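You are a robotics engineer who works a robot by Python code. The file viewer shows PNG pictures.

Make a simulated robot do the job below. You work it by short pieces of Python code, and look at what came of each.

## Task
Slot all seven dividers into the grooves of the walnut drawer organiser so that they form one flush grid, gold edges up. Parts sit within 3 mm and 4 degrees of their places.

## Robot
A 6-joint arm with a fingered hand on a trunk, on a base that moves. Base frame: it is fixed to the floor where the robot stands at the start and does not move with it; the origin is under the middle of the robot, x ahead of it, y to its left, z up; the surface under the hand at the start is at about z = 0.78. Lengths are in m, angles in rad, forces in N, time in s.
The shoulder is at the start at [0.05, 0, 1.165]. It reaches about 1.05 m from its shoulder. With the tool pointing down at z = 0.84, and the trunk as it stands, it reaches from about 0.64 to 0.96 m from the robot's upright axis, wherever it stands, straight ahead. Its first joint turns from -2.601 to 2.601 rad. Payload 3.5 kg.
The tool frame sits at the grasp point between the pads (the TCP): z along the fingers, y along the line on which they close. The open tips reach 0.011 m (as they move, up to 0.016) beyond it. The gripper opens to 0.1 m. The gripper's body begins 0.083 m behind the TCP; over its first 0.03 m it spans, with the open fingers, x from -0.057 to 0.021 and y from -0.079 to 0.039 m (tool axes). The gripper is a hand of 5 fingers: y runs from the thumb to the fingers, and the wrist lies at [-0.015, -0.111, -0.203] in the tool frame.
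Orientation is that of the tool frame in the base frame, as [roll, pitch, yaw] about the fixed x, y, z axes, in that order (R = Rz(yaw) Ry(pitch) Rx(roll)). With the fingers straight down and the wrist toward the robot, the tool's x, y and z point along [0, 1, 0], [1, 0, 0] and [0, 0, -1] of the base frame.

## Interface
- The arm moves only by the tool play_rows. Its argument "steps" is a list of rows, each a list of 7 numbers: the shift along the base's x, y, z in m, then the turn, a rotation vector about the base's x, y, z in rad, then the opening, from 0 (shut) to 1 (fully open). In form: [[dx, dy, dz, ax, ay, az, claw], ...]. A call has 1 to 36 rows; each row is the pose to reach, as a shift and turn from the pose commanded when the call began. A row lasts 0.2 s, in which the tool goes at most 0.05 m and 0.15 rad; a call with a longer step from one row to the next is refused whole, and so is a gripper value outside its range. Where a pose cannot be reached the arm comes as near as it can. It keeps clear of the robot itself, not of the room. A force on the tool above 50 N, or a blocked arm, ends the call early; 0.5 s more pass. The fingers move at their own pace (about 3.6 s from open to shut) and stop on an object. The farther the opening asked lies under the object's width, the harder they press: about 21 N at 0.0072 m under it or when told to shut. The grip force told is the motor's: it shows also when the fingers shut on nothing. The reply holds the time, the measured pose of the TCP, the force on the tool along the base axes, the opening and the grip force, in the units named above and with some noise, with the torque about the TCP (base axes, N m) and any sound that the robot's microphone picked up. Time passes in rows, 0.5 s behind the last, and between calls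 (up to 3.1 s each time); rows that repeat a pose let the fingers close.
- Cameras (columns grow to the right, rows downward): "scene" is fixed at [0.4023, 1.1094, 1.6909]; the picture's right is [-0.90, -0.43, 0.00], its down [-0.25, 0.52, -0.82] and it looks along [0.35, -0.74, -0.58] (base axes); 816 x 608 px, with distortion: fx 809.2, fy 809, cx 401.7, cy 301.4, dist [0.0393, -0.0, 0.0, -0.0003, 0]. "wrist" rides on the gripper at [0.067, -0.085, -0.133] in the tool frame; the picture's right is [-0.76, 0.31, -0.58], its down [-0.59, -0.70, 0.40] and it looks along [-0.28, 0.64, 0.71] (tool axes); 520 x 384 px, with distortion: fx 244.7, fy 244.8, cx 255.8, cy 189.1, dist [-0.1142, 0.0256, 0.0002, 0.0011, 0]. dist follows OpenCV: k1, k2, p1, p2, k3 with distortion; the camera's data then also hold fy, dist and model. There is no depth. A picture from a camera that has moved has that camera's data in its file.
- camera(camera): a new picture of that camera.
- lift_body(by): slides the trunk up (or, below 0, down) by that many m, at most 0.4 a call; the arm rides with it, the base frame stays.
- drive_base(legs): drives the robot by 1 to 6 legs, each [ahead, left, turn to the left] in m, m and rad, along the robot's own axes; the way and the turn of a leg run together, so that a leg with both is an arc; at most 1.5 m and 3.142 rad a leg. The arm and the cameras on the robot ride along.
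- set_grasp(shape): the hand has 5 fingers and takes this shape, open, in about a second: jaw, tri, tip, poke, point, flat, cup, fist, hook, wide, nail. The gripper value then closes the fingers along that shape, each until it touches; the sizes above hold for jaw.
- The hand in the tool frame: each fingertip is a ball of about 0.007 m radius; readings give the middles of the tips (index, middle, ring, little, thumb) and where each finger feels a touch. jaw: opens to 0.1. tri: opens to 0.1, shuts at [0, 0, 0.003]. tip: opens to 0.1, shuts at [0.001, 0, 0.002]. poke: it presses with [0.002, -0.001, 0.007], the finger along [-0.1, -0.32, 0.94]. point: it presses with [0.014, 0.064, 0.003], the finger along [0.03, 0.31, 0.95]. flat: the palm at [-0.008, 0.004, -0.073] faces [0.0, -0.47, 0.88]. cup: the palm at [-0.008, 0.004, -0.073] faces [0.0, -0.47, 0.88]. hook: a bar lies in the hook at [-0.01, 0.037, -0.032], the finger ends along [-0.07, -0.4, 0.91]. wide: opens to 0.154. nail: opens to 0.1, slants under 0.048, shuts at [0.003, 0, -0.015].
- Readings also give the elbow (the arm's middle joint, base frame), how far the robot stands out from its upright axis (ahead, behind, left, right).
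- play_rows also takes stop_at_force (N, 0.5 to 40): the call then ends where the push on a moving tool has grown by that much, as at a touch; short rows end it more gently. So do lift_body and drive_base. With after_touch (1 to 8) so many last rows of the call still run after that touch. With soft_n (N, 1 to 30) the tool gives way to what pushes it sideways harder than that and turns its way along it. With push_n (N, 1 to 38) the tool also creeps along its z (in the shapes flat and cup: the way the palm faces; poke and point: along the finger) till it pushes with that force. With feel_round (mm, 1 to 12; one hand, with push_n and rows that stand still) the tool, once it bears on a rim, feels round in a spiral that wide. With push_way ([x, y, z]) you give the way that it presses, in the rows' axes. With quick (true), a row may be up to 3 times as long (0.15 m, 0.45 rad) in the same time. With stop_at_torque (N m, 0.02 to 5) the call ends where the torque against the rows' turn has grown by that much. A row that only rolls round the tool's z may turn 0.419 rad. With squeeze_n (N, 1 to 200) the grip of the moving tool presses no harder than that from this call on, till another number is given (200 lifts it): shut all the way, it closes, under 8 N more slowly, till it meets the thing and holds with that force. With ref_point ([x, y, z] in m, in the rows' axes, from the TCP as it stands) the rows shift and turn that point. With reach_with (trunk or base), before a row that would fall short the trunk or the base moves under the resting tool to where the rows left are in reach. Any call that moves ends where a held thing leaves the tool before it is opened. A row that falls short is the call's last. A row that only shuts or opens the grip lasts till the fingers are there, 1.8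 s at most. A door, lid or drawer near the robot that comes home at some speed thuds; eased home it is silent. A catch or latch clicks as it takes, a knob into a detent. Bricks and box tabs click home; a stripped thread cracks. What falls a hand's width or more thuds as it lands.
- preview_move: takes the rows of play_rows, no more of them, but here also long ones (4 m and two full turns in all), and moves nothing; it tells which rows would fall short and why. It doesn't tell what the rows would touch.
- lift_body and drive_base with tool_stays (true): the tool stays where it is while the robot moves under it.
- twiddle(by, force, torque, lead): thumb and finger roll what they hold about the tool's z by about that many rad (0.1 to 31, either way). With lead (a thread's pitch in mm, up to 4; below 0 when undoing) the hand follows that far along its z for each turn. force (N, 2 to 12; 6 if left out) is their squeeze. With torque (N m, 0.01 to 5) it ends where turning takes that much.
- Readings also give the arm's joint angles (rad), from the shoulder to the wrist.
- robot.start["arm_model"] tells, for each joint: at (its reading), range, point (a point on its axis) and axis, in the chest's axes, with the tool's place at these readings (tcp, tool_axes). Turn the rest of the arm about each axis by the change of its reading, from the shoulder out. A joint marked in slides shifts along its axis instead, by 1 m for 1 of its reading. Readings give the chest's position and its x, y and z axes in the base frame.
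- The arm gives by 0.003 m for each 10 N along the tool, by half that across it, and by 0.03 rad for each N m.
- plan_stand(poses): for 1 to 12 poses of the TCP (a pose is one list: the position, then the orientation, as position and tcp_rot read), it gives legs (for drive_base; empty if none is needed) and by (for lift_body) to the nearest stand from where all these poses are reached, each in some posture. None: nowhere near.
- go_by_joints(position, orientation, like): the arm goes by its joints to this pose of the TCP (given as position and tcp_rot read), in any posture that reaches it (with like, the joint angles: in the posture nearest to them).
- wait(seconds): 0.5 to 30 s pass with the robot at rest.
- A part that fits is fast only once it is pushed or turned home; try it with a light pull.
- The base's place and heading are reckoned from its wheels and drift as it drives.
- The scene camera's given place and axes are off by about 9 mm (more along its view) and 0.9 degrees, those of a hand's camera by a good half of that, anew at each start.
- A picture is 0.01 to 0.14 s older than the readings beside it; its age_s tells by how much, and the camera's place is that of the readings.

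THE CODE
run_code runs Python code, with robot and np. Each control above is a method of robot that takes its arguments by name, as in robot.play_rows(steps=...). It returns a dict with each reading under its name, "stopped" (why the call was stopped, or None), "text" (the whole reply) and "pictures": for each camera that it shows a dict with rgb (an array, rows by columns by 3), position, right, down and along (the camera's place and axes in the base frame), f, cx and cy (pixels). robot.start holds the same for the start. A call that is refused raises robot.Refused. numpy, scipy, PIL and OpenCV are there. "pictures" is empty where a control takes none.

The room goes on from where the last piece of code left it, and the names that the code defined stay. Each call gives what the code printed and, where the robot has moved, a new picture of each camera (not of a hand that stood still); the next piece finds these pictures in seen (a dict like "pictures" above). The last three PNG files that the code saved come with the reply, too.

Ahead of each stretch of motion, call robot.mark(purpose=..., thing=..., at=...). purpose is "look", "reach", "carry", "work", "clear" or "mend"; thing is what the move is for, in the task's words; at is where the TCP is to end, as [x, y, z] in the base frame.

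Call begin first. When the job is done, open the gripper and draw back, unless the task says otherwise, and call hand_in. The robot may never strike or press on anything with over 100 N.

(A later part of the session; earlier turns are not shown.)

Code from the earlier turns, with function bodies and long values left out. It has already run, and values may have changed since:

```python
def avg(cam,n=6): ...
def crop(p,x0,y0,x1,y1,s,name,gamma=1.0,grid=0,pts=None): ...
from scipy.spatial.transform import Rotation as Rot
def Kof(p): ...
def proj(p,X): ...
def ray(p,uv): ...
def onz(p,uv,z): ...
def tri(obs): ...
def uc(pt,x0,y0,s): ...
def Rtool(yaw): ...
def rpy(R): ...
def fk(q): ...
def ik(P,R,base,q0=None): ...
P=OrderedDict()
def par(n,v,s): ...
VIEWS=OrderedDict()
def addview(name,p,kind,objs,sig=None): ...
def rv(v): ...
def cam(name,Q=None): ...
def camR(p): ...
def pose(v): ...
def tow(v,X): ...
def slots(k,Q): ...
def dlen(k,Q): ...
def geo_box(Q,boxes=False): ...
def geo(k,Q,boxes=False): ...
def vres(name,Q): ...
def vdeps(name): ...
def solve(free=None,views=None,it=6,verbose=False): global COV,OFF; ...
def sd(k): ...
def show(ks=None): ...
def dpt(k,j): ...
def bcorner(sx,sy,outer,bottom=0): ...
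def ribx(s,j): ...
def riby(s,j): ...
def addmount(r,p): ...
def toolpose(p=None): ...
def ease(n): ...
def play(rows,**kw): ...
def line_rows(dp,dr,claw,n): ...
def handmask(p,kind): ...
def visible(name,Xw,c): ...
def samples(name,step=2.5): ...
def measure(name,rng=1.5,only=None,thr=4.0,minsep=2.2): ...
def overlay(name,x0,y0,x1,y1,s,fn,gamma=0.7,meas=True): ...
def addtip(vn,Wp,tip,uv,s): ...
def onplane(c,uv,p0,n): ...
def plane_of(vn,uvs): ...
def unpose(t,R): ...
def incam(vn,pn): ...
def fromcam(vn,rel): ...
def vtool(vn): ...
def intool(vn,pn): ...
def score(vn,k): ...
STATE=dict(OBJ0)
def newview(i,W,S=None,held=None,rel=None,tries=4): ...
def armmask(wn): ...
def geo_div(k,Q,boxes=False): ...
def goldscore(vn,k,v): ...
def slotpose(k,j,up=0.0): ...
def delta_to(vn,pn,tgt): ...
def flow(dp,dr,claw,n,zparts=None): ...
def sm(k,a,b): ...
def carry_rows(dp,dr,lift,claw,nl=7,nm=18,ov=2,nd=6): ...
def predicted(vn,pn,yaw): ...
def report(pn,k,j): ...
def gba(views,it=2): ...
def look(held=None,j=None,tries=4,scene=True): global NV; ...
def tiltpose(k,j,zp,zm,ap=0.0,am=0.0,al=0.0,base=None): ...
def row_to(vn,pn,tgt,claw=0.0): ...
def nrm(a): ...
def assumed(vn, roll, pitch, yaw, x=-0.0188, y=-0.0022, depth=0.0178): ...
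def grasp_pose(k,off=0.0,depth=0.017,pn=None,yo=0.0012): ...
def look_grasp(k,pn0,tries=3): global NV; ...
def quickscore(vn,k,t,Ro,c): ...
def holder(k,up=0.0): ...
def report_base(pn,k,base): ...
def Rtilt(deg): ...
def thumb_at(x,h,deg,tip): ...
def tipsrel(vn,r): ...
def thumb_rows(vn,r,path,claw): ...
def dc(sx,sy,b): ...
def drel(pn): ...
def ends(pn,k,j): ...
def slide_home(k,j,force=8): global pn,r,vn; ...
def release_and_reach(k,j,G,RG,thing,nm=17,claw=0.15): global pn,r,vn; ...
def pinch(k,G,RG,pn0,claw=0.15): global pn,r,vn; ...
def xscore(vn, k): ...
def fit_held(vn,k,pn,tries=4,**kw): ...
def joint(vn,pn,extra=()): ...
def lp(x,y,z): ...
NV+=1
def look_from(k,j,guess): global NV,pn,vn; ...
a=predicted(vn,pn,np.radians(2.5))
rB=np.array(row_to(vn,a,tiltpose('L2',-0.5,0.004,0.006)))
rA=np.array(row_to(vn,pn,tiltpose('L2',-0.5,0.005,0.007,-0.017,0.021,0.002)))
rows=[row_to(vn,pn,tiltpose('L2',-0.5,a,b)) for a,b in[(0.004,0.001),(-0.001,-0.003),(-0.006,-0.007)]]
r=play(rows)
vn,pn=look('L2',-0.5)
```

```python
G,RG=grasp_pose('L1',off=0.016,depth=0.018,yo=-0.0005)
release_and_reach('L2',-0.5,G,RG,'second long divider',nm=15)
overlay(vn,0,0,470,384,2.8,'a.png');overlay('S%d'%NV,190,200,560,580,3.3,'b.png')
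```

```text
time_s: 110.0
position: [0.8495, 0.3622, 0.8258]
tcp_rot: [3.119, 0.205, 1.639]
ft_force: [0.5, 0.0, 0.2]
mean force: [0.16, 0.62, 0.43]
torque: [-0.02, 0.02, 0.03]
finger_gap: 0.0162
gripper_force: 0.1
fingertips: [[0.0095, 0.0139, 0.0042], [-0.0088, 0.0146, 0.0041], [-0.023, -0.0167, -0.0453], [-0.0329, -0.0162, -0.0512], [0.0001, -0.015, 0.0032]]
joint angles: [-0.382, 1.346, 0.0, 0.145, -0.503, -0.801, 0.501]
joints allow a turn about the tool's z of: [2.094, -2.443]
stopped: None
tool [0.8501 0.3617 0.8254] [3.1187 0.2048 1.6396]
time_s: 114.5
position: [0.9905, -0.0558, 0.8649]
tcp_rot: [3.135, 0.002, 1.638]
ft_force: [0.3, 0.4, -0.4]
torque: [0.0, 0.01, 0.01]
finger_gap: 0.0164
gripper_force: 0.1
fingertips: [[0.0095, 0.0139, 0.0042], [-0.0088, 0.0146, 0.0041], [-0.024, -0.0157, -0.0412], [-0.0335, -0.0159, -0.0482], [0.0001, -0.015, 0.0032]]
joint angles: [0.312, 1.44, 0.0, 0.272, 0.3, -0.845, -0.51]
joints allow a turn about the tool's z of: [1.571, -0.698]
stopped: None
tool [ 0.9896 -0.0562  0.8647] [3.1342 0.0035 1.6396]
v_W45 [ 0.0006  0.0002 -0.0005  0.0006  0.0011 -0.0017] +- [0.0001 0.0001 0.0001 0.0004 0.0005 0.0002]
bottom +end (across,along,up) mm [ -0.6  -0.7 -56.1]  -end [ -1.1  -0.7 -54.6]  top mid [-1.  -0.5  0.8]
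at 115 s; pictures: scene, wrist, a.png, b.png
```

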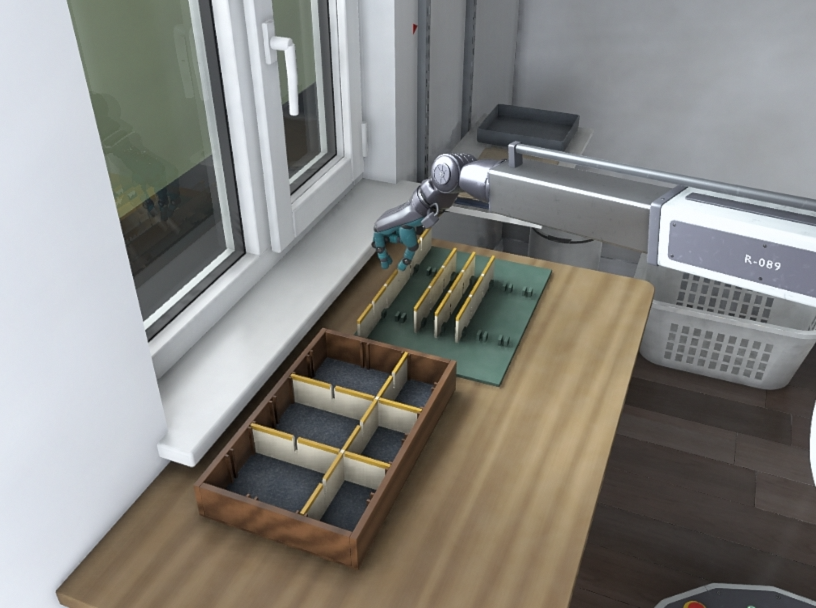

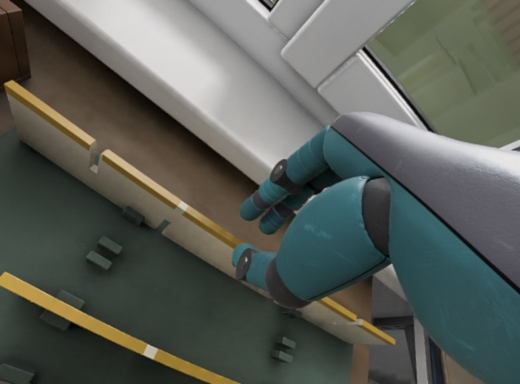

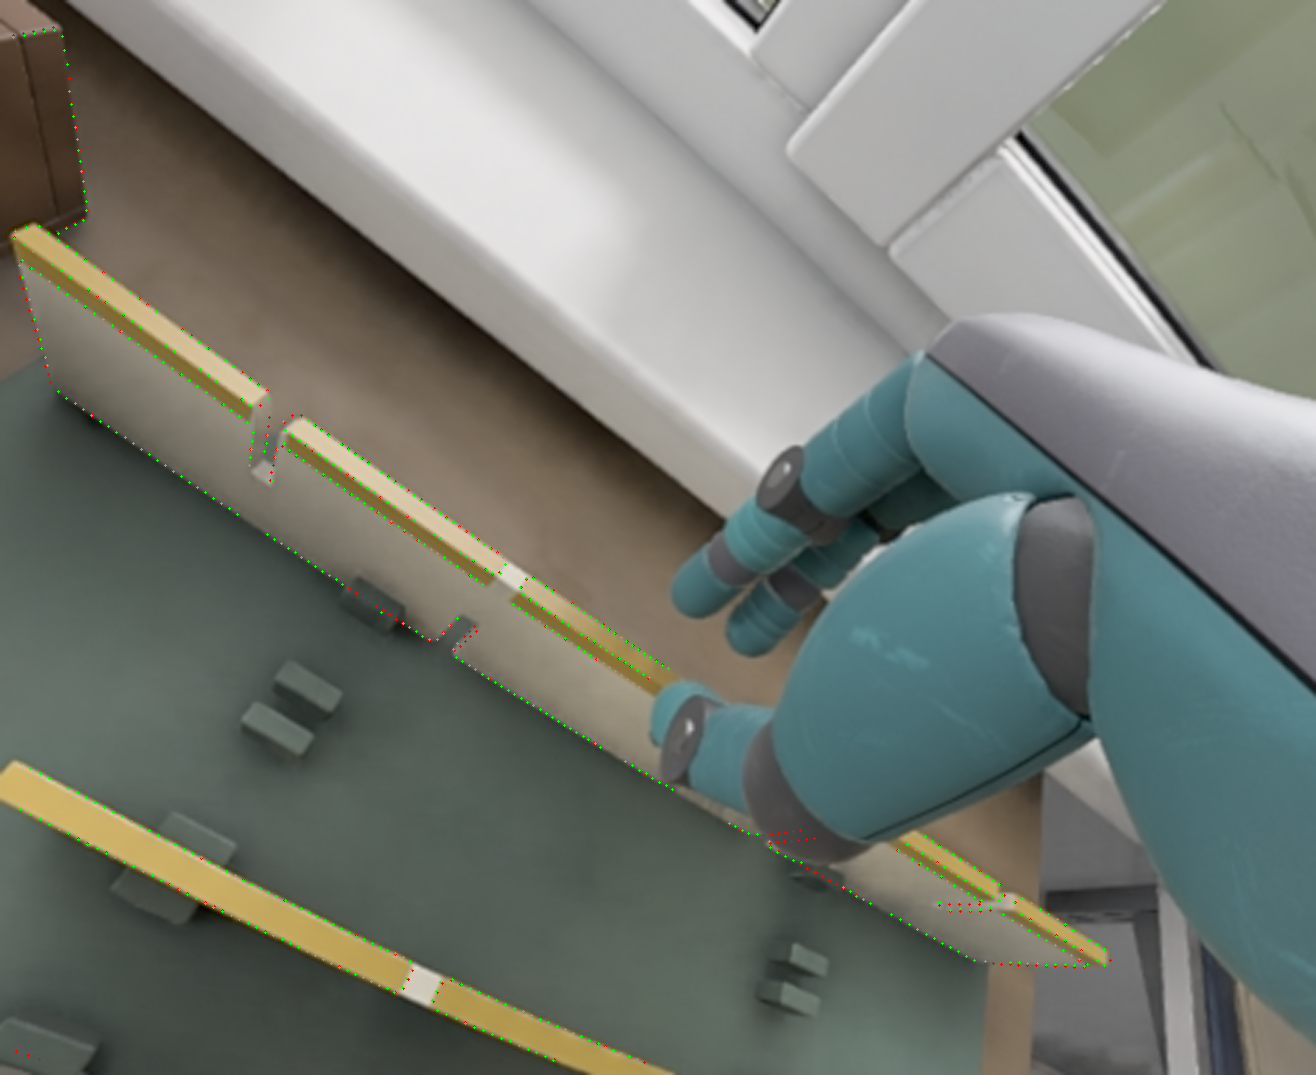

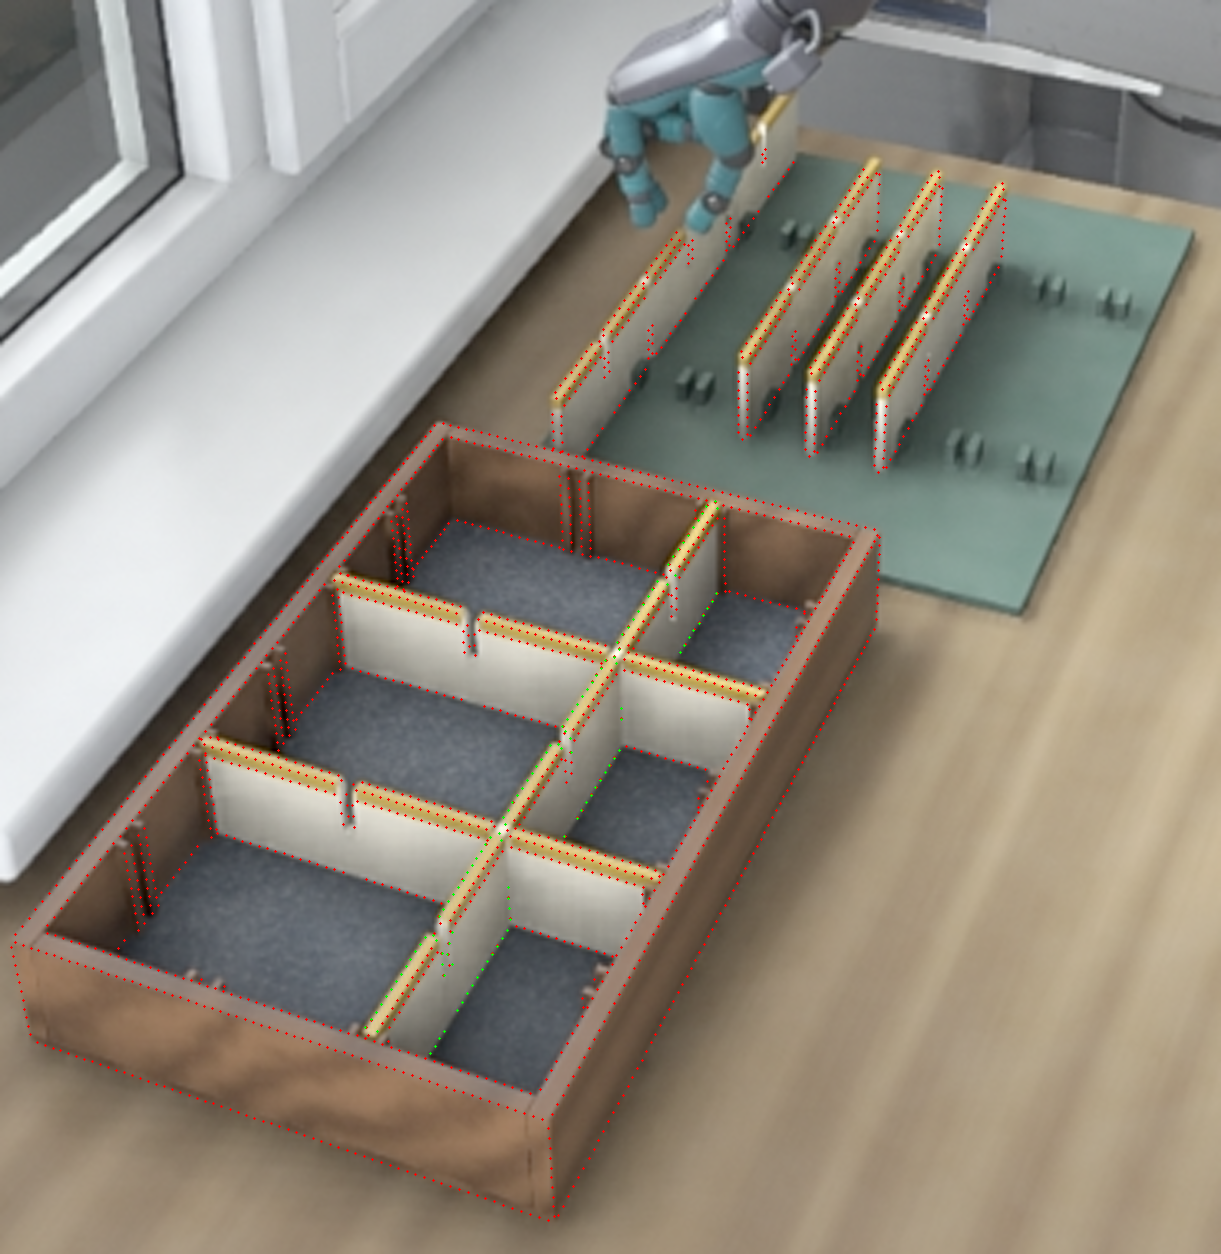

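```python
def boxshift(sn):
    out=[]
    for v in ('S1',sn):
        par('bx',P['box'],np.array([.01,.01,1e-5,1e-5,1e-5,.05]));old=dict(VIEWS[v]['objs']);om=VIEWS[v]['mask'];oe=VIEWS[v]['ed'];op=VIEWS[v]['pts']
        VIEWS[v]['objs']={**VIEWS[sn]['objs'],'box':'bx'};VIEWS[v]['mask']=VIEWS[sn]['mask'];VIEWS[v]['pts']=[]
        for rng in(2,1.2): measure(v,rng,only=['box']);solve(['bx'],[v])
        out.append(P['bx'].copy());VIEWS[v].update(objs=old,mask=om,ed=oe,pts=op)
    print('organiser moved by (mm, mrad)',1000*(out[1]-out[0])[[0,1,5]])
boxshift('S%d'%NV)
def pinch(k,G,RG,pn0,claw=0.15):
    global vn,pn,r
    T,R=vtool(vn)
    rows=line_rows(G-T,Rot.from_matrix(RG@R.T).as_rotvec(),claw,5);rows.append(rows[-1][:6]+[0.0])
    r=play(rows,squeeze_n=200)
    vn,pn=look_grasp(k,pn0)
    a=intool(vn,pn)[1];assert r['gripper_force']>15 and np.abs(a).max()<5,a
pinch('L1',G,RG,'d_L1')
del STATE['L1']
t,Rr=slotpose('L1',0.5)
robot.mark(purpose='carry',thing='second long divider into the far long grooves',at=[float(t[0]-0.001),float(t[1]+0.016),0.827])
r=play(line_rows([0,0,0.092],[0,0,0],0.0,8),squeeze_n=13)
vn,pn=look('L1',0.5)
overlay(vn,0,0,470,384,2.8,'a.png')
```

```text
organiser moved by (mm, mrad) [ 0.0005 -0.0102  0.0112]
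time_s: 117.7
position: [0.9868, -0.0548, 0.8279]
tcp_rot: [-3.14, -0.004, 1.65]
ft_force: [0.9, -0.5, 0.5]
torque: [0.04, -0.02, 0.09]
finger_gap: 0.0048
gripper_force: 20.8
fingertips: [[0.0072, 0.0078, 0.0018], [-0.014, 0.0088, 0.0026], [-0.0238, -0.0182, -0.047], [-0.0323, -0.019, -0.0567], [-0.0005, -0.0062, 0.0017]]
touch: [[0.0063, 0.0041, 0.0016], [-0.0141, 0.004, 0.0029], -, -, [-0.0005, -0.0014, 0.0025]]
joint angles: [0.316, 1.393, 0.0, 0.278, 0.321, -0.815, -0.543]
joints allow a turn about the tool's z of: [1.571, -0.698]
stopped: None
tool [ 0.9873 -0.0548  0.828 ] [-3.1375 -0.0026  1.651 ]
5.28 5.28 5.28 5.28 3.0 5.28 5.28 
6.54 6.03 6.54 5.87 5.85 5.75 5.94 
v_W46 [ 0.0003 -0.0007 -0.0008 -0.0008 -0.0008 -0.0016] +- [0.0002 0.0002 0.0002 0.0017 0.0016 0.0002]
h46 [ 0.9895 -0.0732  0.8446  0.0014 -0.0195  0.0705] +- [0.     0.0001 0.0003 0.0018 0.0017 0.0004]
in tool [-0.0176  0.0004 -0.0174] [-1.3107 -0.0218  0.4607]
time_s: 119.7
position: [0.9873, -0.0554, 0.9202]
tcp_rot: [-3.14, -0.004, 1.649]
ft_force: [-0.6, -0.4, -0.5]
torque: [0.03, -0.04, 0.0]
finger_gap: 0.0006
gripper_force: 13.2
fingertips: [[0.0087, 0.0084, 0.0023], [-0.0085, 0.0079, 0.0044], [-0.0236, -0.0199, -0.0555], [-0.0319, -0.0172, -0.0631], [0.0007, -0.0073, 0.0035]]
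touch: [[0.0088, 0.0036, 0.002], [-0.0088, 0.0035, 0.0035], -, -, [0.0007, -0.0029, 0.0027]]
joint angles: [0.316, 1.515, 0.0, 0.267, 0.288, -0.93, -0.49]
joints allow a turn about the tool's z of: [1.571, -0.698]
stopped: None
tool [ 0.9879 -0.056   0.9197] [-3.1372 -0.0005  1.6469]
5.57 5.6 5.41 5.6 3.5 5.6 5.6 5.6 
7.25 6.47 7.18 6.45 6.25 6.24 6.1 
v_W47 [-0.0006 -0.0001 -0.0005  0.0013 -0.0002 -0.0002] +- [0.0001 0.0002 0.0001 0.0009 0.0006 0.0003]
h47 [ 0.9891 -0.073   0.9353  0.0393  0.0079  0.0726] +- [0.0001 0.0001 0.0002 0.001  0.0009 0.0004]
in tool [-0.0171  0.0004 -0.0162] [0.215  2.1547 0.1801]
bottom +end (across,along,up) mm [  34.  -421.4   42.6]  -end [  38.1 -421.1   28.5]  top mid [  36.5 -423.4   91.7]
at 120 s; pictures: scene, wrist, a.png
```

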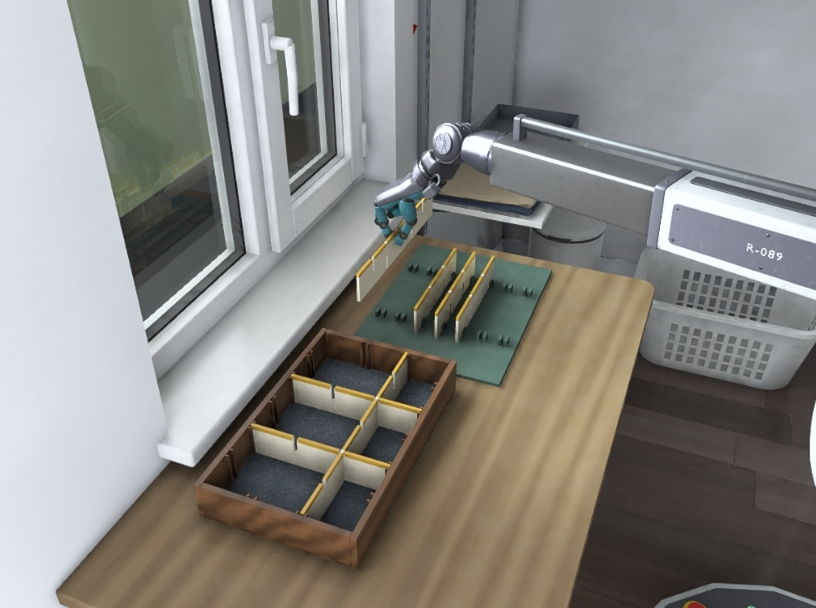

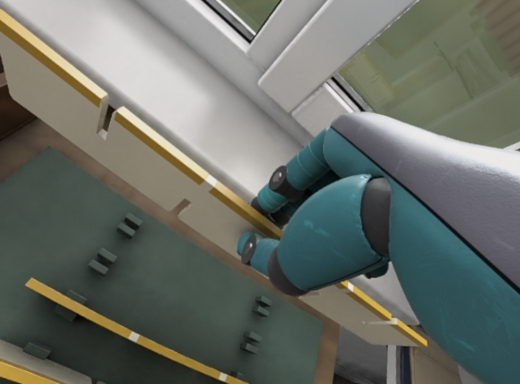

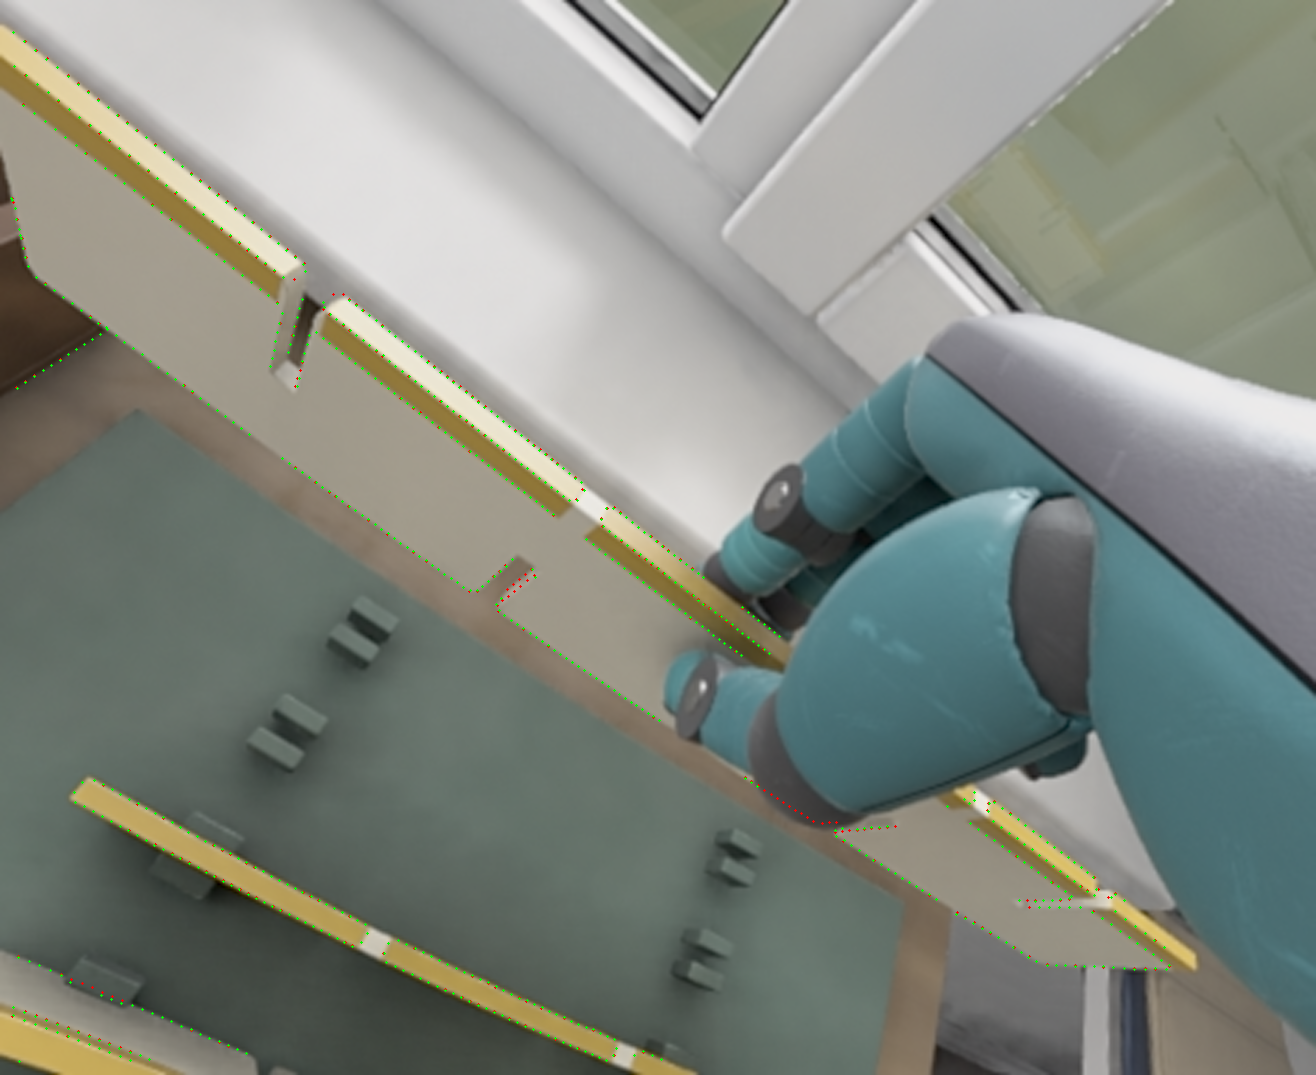

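```python
dp,dr,Tn=delta_to(vn,pn,tiltpose('L1',0.5,0.010,0.014));print(dp,dr)
r=play(flow(dp,dr,0.0,16,[(10,16,dp[2])]))
vn,pn=look('L1',0.5)
overlay(vn,0,0,470,384,2.8,'a.png')
```

```text
[-0.0622  0.4202 -0.0238] [-0.0483 -0.0102 -0.011 ]
time_s: 124.1
position: [0.9247, 0.3637, 0.8962]
tcp_rot: [3.138, 0.046, 1.637]
ft_force: [-0.6, -0.3, -0.6]
torque: [0.0, -0.01, 0.0]
finger_gap: 0.0006
gripper_force: 13.1
fingertips: [[0.0087, 0.0084, 0.0023], [-0.0085, 0.0079, 0.0044], [-0.0236, -0.0199, -0.0555], [-0.0319, -0.0172, -0.0631], [0.0007, -0.0073, 0.0035]]
touch: [[0.0095, 0.0032, 0.0019], [-0.0073, 0.0026, 0.0024], -, -, [0.0003, -0.002, 0.0036]]
joint angles: [-0.297, 1.473, 0.0, 0.199, -0.232, -0.857, 0.314]
joints allow a turn about the tool's z of: [1.571, -1.745]
stopped: None
tool [0.9246 0.3638 0.8951] [3.1394 0.0446 1.6371]
6.0 6.0 6.0 6.0 3.81 6.0 6.0 6.0 
7.88 6.92 7.25 7.02 7.19 6.71 6.54 
v_W48 [-0.0008  0.0008  0.001   0.0005 -0.001   0.0008] +- [0.0001 0.0001 0.0001 0.0002 0.0005 0.0002]
h48 [ 0.9254  0.3485  0.9131 -0.0069  0.0025  0.0614] +- [0.0001 0.0001 0.0001 0.0005 0.0008 0.0003]
in tool [-0.017   0.0004 -0.0162] [0.3381 2.1312 0.3221]
bottom +end (across,along,up) mm [-1.2  0.8 11.2]  -end [-1.2  0.8 14.3]  top mid [-1.1  1.3 68.9]
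at 124 s; pictures: scene, wrist, a.png
```

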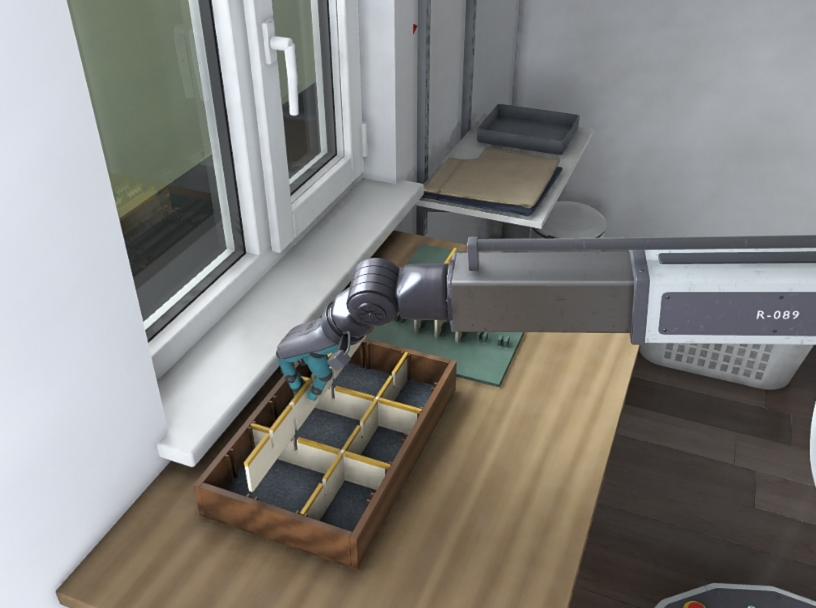

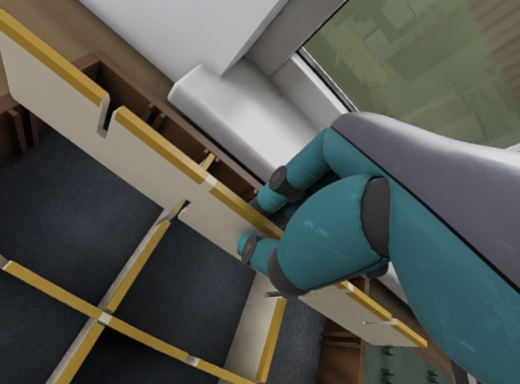

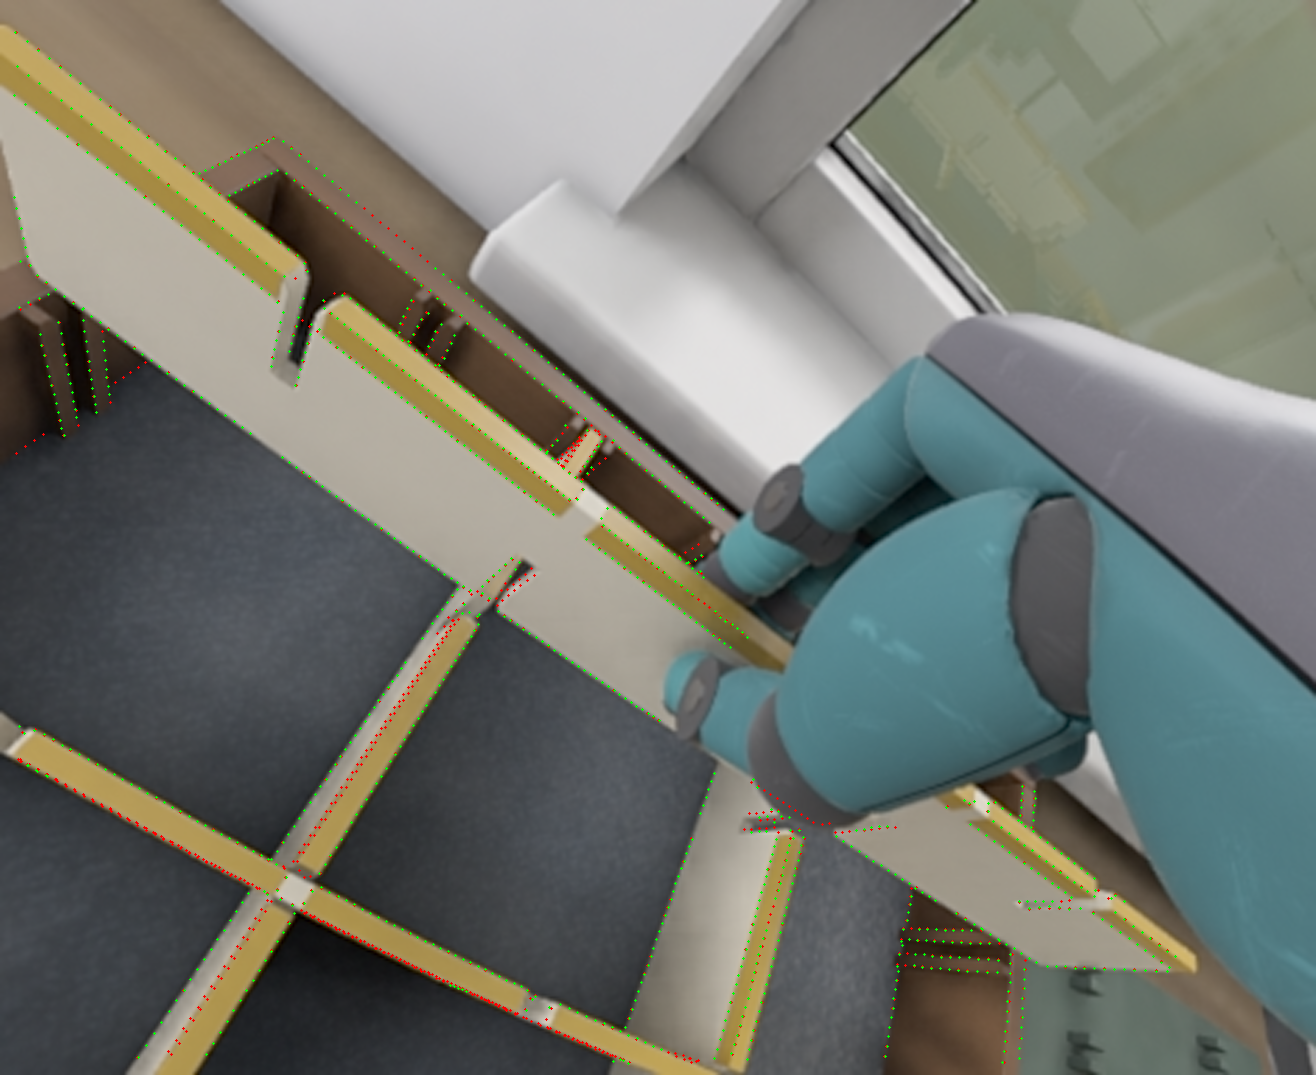

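```python
def enter(k,j):
    global vn,pn,r
    z0=ends(pn,k,j)[:,2].mean()
    zs=[z for z in (0.009,0.005,0.002) if z<z0-0.001]+[-0.002,-0.008]
    r=play([row_to(vn,pn,tiltpose(k,j,z,z)) for z in zs])
    vn,pn=look(k,j)
enter('L1',0.5)
slide_home('L1',0.5)
overlay(vn,0,0,470,384,2.8,'a.png')
```

```text
time_s: 125.5
position: [0.9256, 0.3639, 0.8746]
tcp_rot: [3.138, 0.046, 1.637]
ft_force: [-0.1, 0.9, -0.3]
torque: [0.02, -0.02, 0.01]
finger_gap: 0.0006
gripper_force: 12.9
fingertips: [[0.0087, 0.0084, 0.0023], [-0.008, 0.0079, 0.0031], [-0.0236, -0.0199, -0.0555], [-0.0319, -0.0172, -0.0631], [0.0005, -0.0072, 0.0015]]
touch: [[0.0085, 0.0032, 0.0021], [-0.0088, 0.0029, 0.0031], -, -, [0.0008, -0.0016, 0.0032]]
joint angles: [-0.295, 1.443, 0.0, 0.202, -0.236, -0.827, 0.321]
joints allow a turn about the tool's z of: [1.571, -1.745]
stopped: None
tool [0.9266 0.3627 0.8744] [3.1374 0.0458 1.6377]
6.09 6.09 6.09 6.09 3.89 6.09 6.09 6.09 
8.06 7.11 7.31 7.07 7.1 6.58 7.1 
v_W49 [-0.0008  0.0006  0.0011  0.0015 -0.0006 -0.0001] +- [0.0001 0.     0.0001 0.0002 0.0005 0.0002]
h49 [ 0.9273  0.348   0.893  -0.0343  0.0126  0.0608] +- [0.0001 0.     0.0001 0.0005 0.0007 0.0003]
in tool [-0.0163  0.0005 -0.0168] [1.016  0.5699 0.3255]
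bottom +end (across,along,up) mm [  0.2  -1.5 -13.9]  -end [-0.  -1.2 -0.7]  top mid [ 0.8  0.6 48.8]
Traceback (most recent call last):
  File "code69", line 9, in <module>
    slide_home('L1',0.5)
    ~~~~~~~~~~^^^^^^^^^^
  File "code49", line 8, in slide_home
    assert X[:,2].max()<-0.004 and np.abs(X[:,0]).max()<0.002,X
           ^^^^^^^^^^^^^^^^^^^^^^^^^^^^^^^^^^^^^^^^^^^^^^^^^^
AssertionError: [[ 0.0002 -0.0015 -0.0139]
 [-0.     -0.0012 -0.0007]]
at 126 s; pictures: scene, wrist
```

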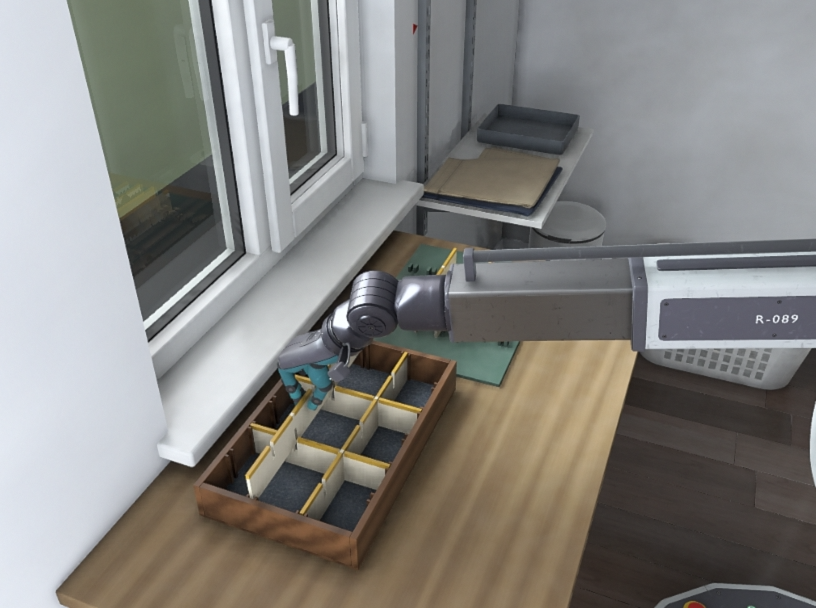

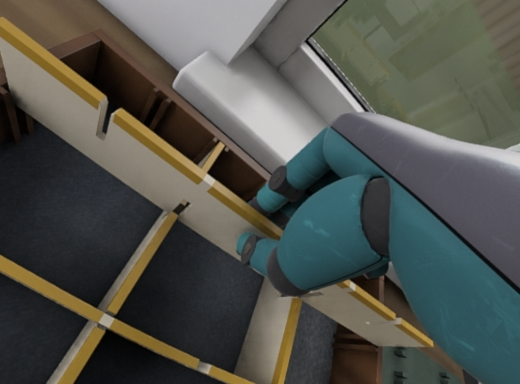

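```python
Rb=pose(P['box'])[1]
r=play([list(Rb[:,1]*0.0015)+[0,0,0,0.0],list(Rb[:,1]*0.0013+[0,0,-0.002])+[0,0,0,0.0]])
vn,pn=look('L1',0.5)
slide_home('L1',0.5)
overlay(vn,0,0,470,384,2.8,'a.png')
```

```text
time_s: 126.2
position: [0.9255, 0.3635, 0.8743]
tcp_rot: [3.138, 0.046, 1.637]
ft_force: [0.4, 1.0, -0.5]
torque: [0.06, 0.0, 0.03]
finger_gap: 0.0009
gripper_force: 13.3
fingertips: [[0.0087, 0.0084, 0.0023], [-0.008, 0.0079, 0.0031], [-0.0236, -0.0199, -0.0555], [-0.0319, -0.0172, -0.0631], [0.0005, -0.0072, 0.0015]]
touch: [[0.0094, 0.0033, 0.0017], [-0.0079, 0.0034, 0.0035], -, -, [-0.0001, -0.0012, 0.0029]]
joint angles: [-0.297, 1.442, 0.0, 0.202, -0.237, -0.826, 0.325]
joints allow a turn about the tool's z of: [1.571, -1.745]
stopped: None
tool [0.925  0.3644 0.8738] [3.1384 0.0433 1.6395]
5.94 5.94 5.94 5.94 3.86 5.94 5.94 5.94 
7.81 7.42 6.91 6.87 6.91 6.47 6.95 
v_W50 [-0.0009  0.0004 -0.0004 -0.0005 -0.0057 -0.0038] +- [0.0001 0.     0.0001 0.0002 0.0005 0.0002]
h50 [ 0.9257  0.3482  0.891  -0.0055 -0.0026  0.0581] +- [0.0001 0.     0.0001 0.0005 0.0008 0.0003]
in tool [-0.0169  0.0002 -0.0163] [0.3694 2.2131 0.388 ]
bottom +end (across,along,up) mm [ -0.1   0.5 -10.6]  -end [-1.3  0.5 -8.1]  top mid [-0.9  0.9 46.8]
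time_s: 128.7
position: [0.9272, 0.3632, 0.8273]
tcp_rot: [3.139, 0.032, 1.64]
ft_force: [0.4, 0.4, 3.1]
torque: [0.02, 0.01, 0.02]
finger_gap: 0.0007
gripper_force: 12.8
fingertips: [[0.0085, 0.0072, 0.0016], [-0.0077, 0.0071, 0.0026], [-0.0236, -0.0199, -0.0555], [-0.0319, -0.0172, -0.0631], [0.0001, -0.0081, 0.002]]
touch: [[0.0092, 0.0032, 0.0017], [-0.0082, 0.0021, 0.0019], -, -, [-0.0002, -0.0022, 0.0029]]
joint angles: [-0.291, 1.375, 0.0, 0.209, -0.236, -0.756, 0.337]
joints allow a turn about the tool's z of: [1.571, -1.745]
stopped: None
tool [0.9268 0.3635 0.8265] [3.1368 0.0316 1.6389]
5.57 5.57 5.57 5.57 3.67 5.57 5.57 5.57 
7.14 6.75 6.44 6.41 6.45 6.38 6.24 
v_W51 [-0.0006  0.0002  0.0017  0.0007  0.0038 -0.0027] +- [0.     0.     0.0001 0.0002 0.0004 0.0002]
h51 [0.9264 0.3473 0.8452 0.0018 0.0002 0.0588] +- [0.0001 0.0001 0.0001 0.0007 0.0008 0.0005]
in tool [-0.0169 -0.0002 -0.0168] [0.0776 1.8594 0.3836]
bottom +end (across,along,up) mm [  0.4  -0.1 -55. ]  -end [ -0.6  -0.1 -55.3]  top mid [-0.1 -0.1  1. ]
at 129 s; pictures: scene, wrist, a.png
```

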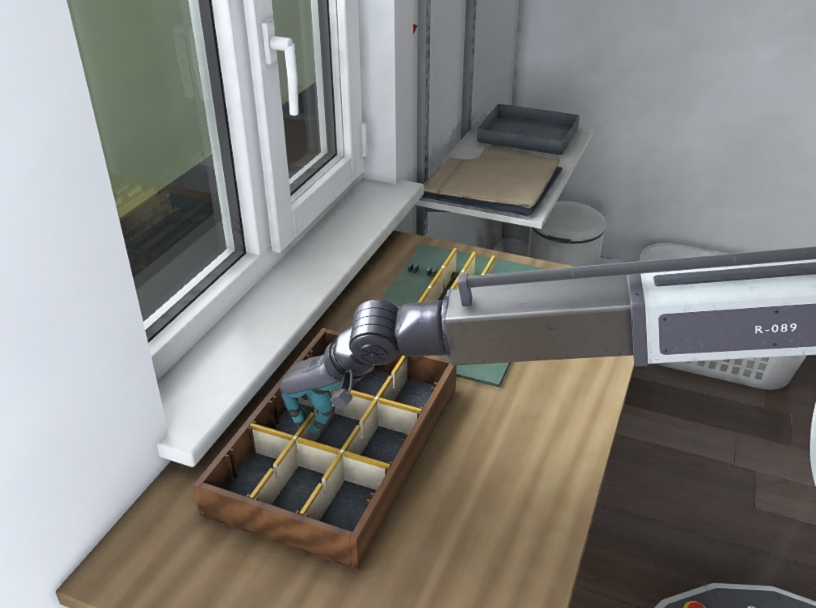

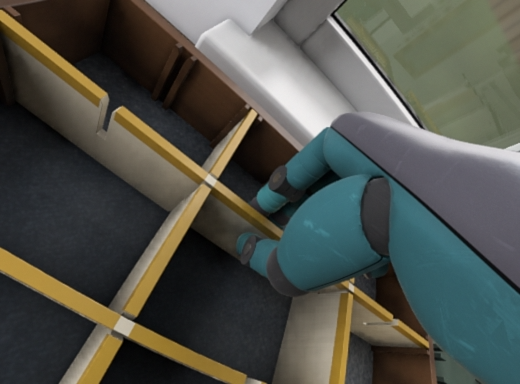

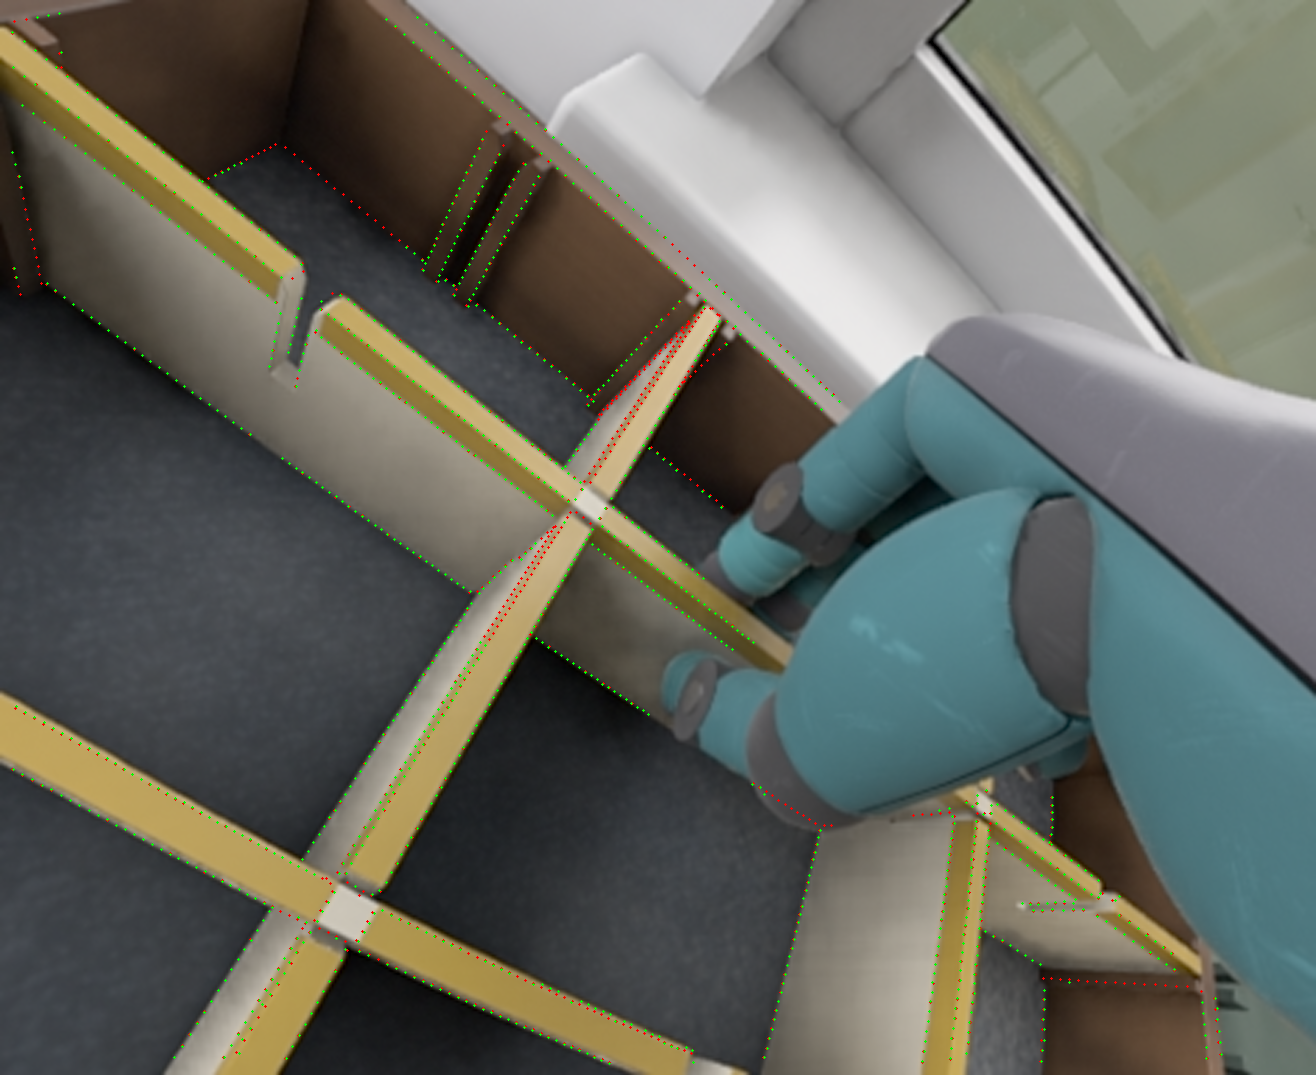

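```python
G,RG=grasp_pose('C',off=0.0,depth=0.018,yo=-0.0005)
release_and_reach('L1',0.5,G,RG,'first short divider with bottom slots',nm=15)
overlay(vn,0,0,470,384,2.8,'a.png')
```

```text
time_s: 130.2
position: [0.9261, 0.3633, 0.826]
tcp_rot: [3.139, 0.032, 1.64]
ft_force: [-0.4, -0.3, -0.9]
mean force: [-0.06, -0.04, 0.94]
torque: [0.03, 0.0, -0.01]
finger_gap: 0.0154
gripper_force: 0.0
fingertips: [[0.0088, 0.0154, 0.0035], [-0.0074, 0.0153, 0.0031], [-0.0238, -0.0182, -0.0443], [-0.0333, -0.0173, -0.052], [0.0002, -0.0145, 0.0027]]
joint angles: [-0.291, 1.374, 0.0, 0.209, -0.236, -0.756, 0.337]
joints allow a turn about the tool's z of: [1.571, -1.745]
stopped: None
tool [0.9269 0.3631 0.8257] [3.1395 0.0322 1.6398]
time_s: 135.0
position: [0.8304, -0.0838, 0.8655]
tcp_rot: [3.135, 0.006, 1.643]
ft_force: [-0.2, -1.0, -0.2]
torque: [0.03, 0.02, 0.01]
finger_gap: 0.0155
gripper_force: 0.1
fingertips: [[0.0088, 0.0154, 0.0035], [-0.0074, 0.0153, 0.0031], [-0.0234, -0.0171, -0.0408], [-0.0339, -0.0164, -0.0484], [0.0002, -0.0145, 0.0027]]
joint angles: [0.436, 1.412, 0.0, 0.136, 0.393, -0.862, -0.681]
joints allow a turn about the tool's z of: [2.967, -2.094]
stopped: None
tool [ 0.8312 -0.0847  0.8647] [3.1363 0.0043 1.6427]
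v_W52 [-0.0005  0.0013  0.0006 -0.0015 -0.001  -0.0001] +- [0.0001 0.0001 0.0001 0.0003 0.0004 0.0002]
bottom +end (across,along,up) mm [  1.4  -0.3 -57.2]  -end [ -0.4  -0.3 -53.8]  top mid [0.3 0.2 0.7]
at 135 s; pictures: scene, wrist, a.png
```

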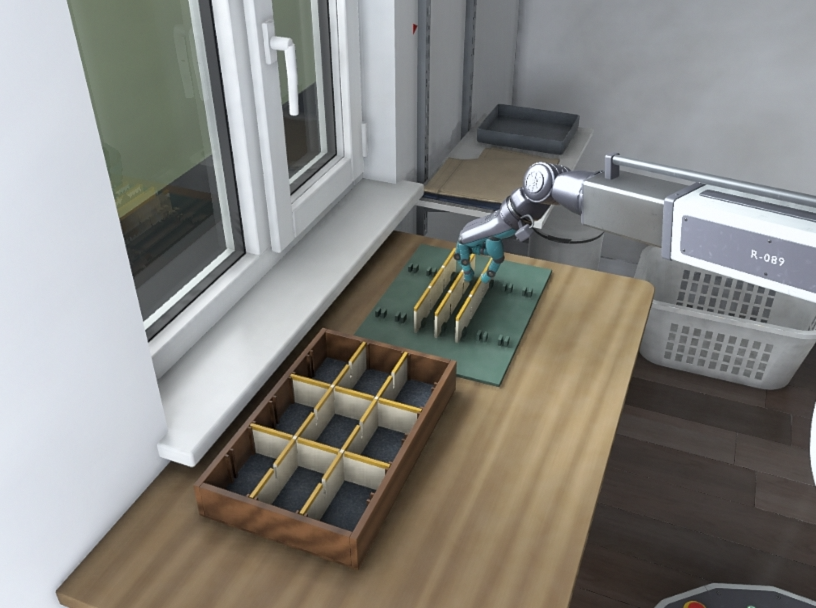

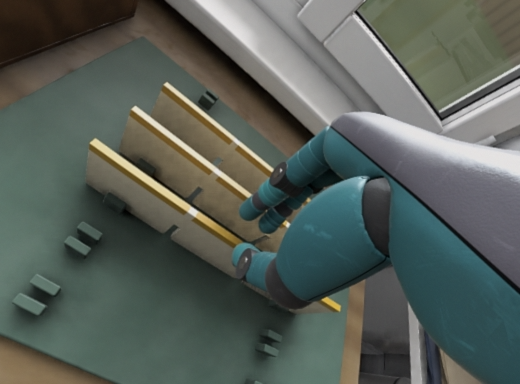

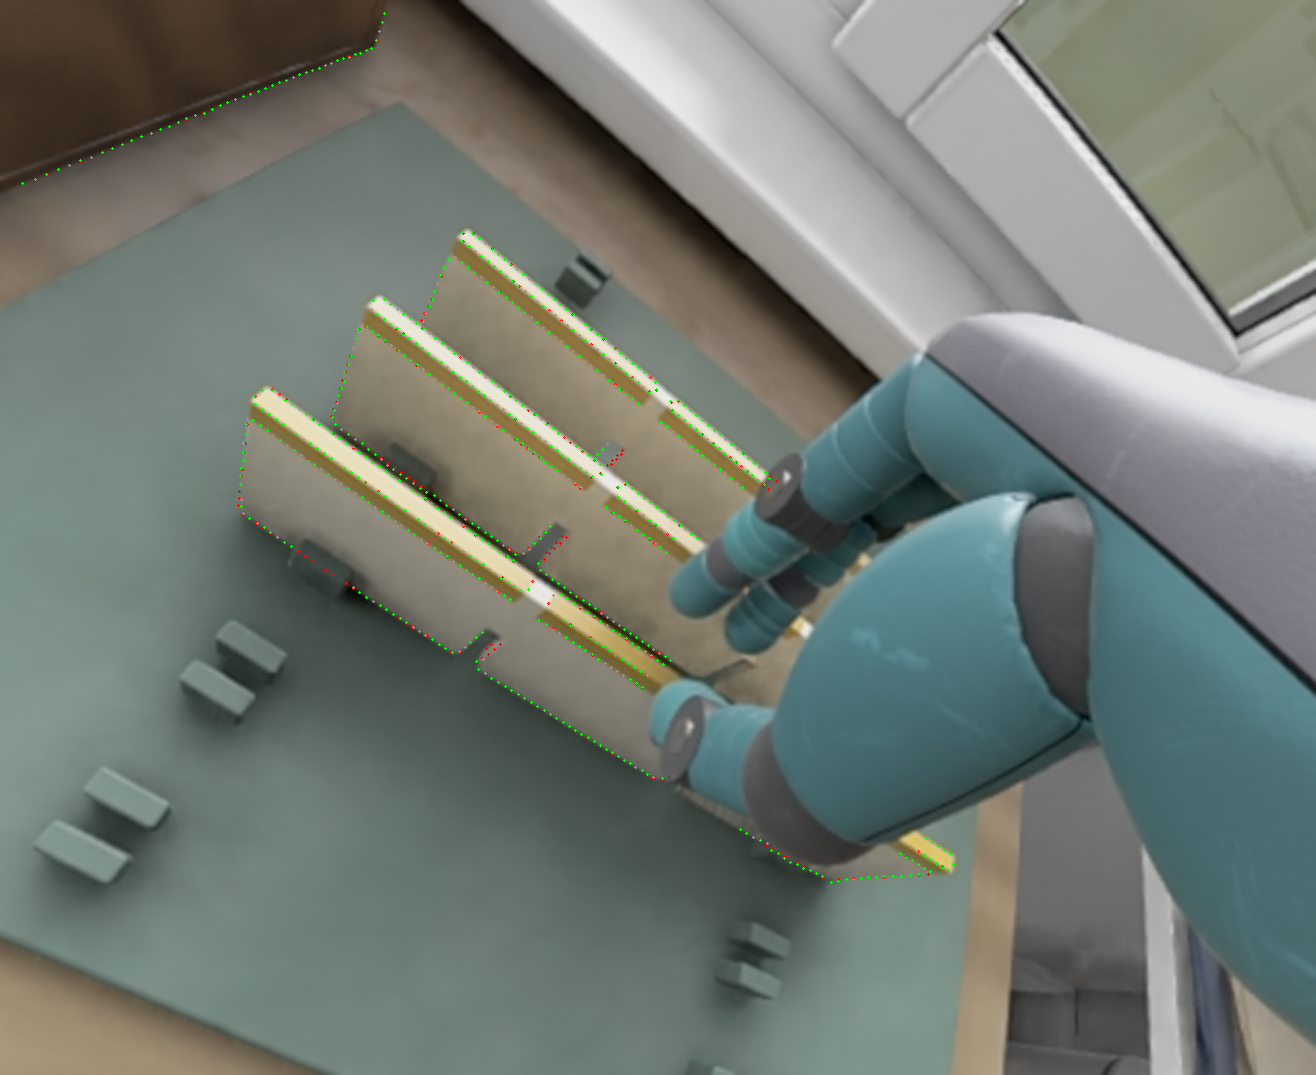

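```python
P['p_L1']=P['h51'].copy(); P['p_L2']=P['h44'].copy()
print(STATE, G, NV, vn)
print(P['p_L1'],P['p_L2'])
```

```text
{'box': 'box', 'B': 'd_B', 'C': 'd_C', 'A': 'p_A', 'E': 'a_E', 'D': 'p_D', 'L2': 'p_L2', 'L1': 'p_L1'} [ 0.8301 -0.0832  0.8267] 52 W52
[0.9264 0.3473 0.8452 0.0018 0.0002 0.0588] [ 0.8499  0.3423  0.8452 -0.0014 -0.0005  0.0606]
at 135 s; pictures: none, as the robot has not moved
```

```python
G,RG=grasp_pose('C',off=0.0,depth=0.018,yo=-0.0005)
print(G)
robot.mark(purpose='reach',thing='first short divider with bottom slots',at=[float(x) for x in G])
pinch('C',G,RG,'d_C')
print(intool(vn,pn))
```

```text
[ 0.8301 -0.0832  0.8267]
time_s: 137.9
position: [0.83, -0.0829, 0.8265]
tcp_rot: [-3.139, -0.001, 1.643]
ft_force: [0.5, -1.0, -0.1]
torque: [0.01, 0.0, 0.05]
finger_gap: 0.0028
gripper_force: 21.2
fingertips: [[0.0083, 0.0092, 0.0033], [-0.0082, 0.0087, 0.0042], [-0.0243, -0.0184, -0.0457], [-0.0321, -0.017, -0.0547], [0.0003, -0.0049, 0.0022]]
touch: [[0.0075, 0.0043, 0.0021], [-0.0083, 0.0046, 0.0042], -, -, [0.0, -0.0006, 0.0013]]
joint angles: [0.436, 1.353, 0.0, 0.145, 0.41, -0.819, -0.707]
joints allow a turn about the tool's z of: [3.142, -2.094]
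stopped: None
tool [ 0.8293 -0.0818  0.8265] [-3.1374 -0.002   1.646 ]
5.53 5.53 5.53 5.53 5.54 5.53 5.53 
6.8 6.8 6.81 6.12 6.8 5.93 5.76 
v_W53 [ 0.0003 -0.0002 -0.0004 -0.0023 -0.0021 -0.0035] +- [0.0001 0.0002 0.0002 0.0005 0.0009 0.0007]
h53 [ 0.8327 -0.0832  0.8445  0.0006  0.0418  0.0654] +- [0.0002 0.0001 0.0002 0.001  0.0013 0.0009]
in tool [-0.0008  0.0029 -0.0182] [2.263  0.0686 0.3604]
(array([-0.0008,  0.0029, -0.0182]), array([2.263 , 0.0686, 0.3604]))
at 138 s; pictures: scene, wrist
```

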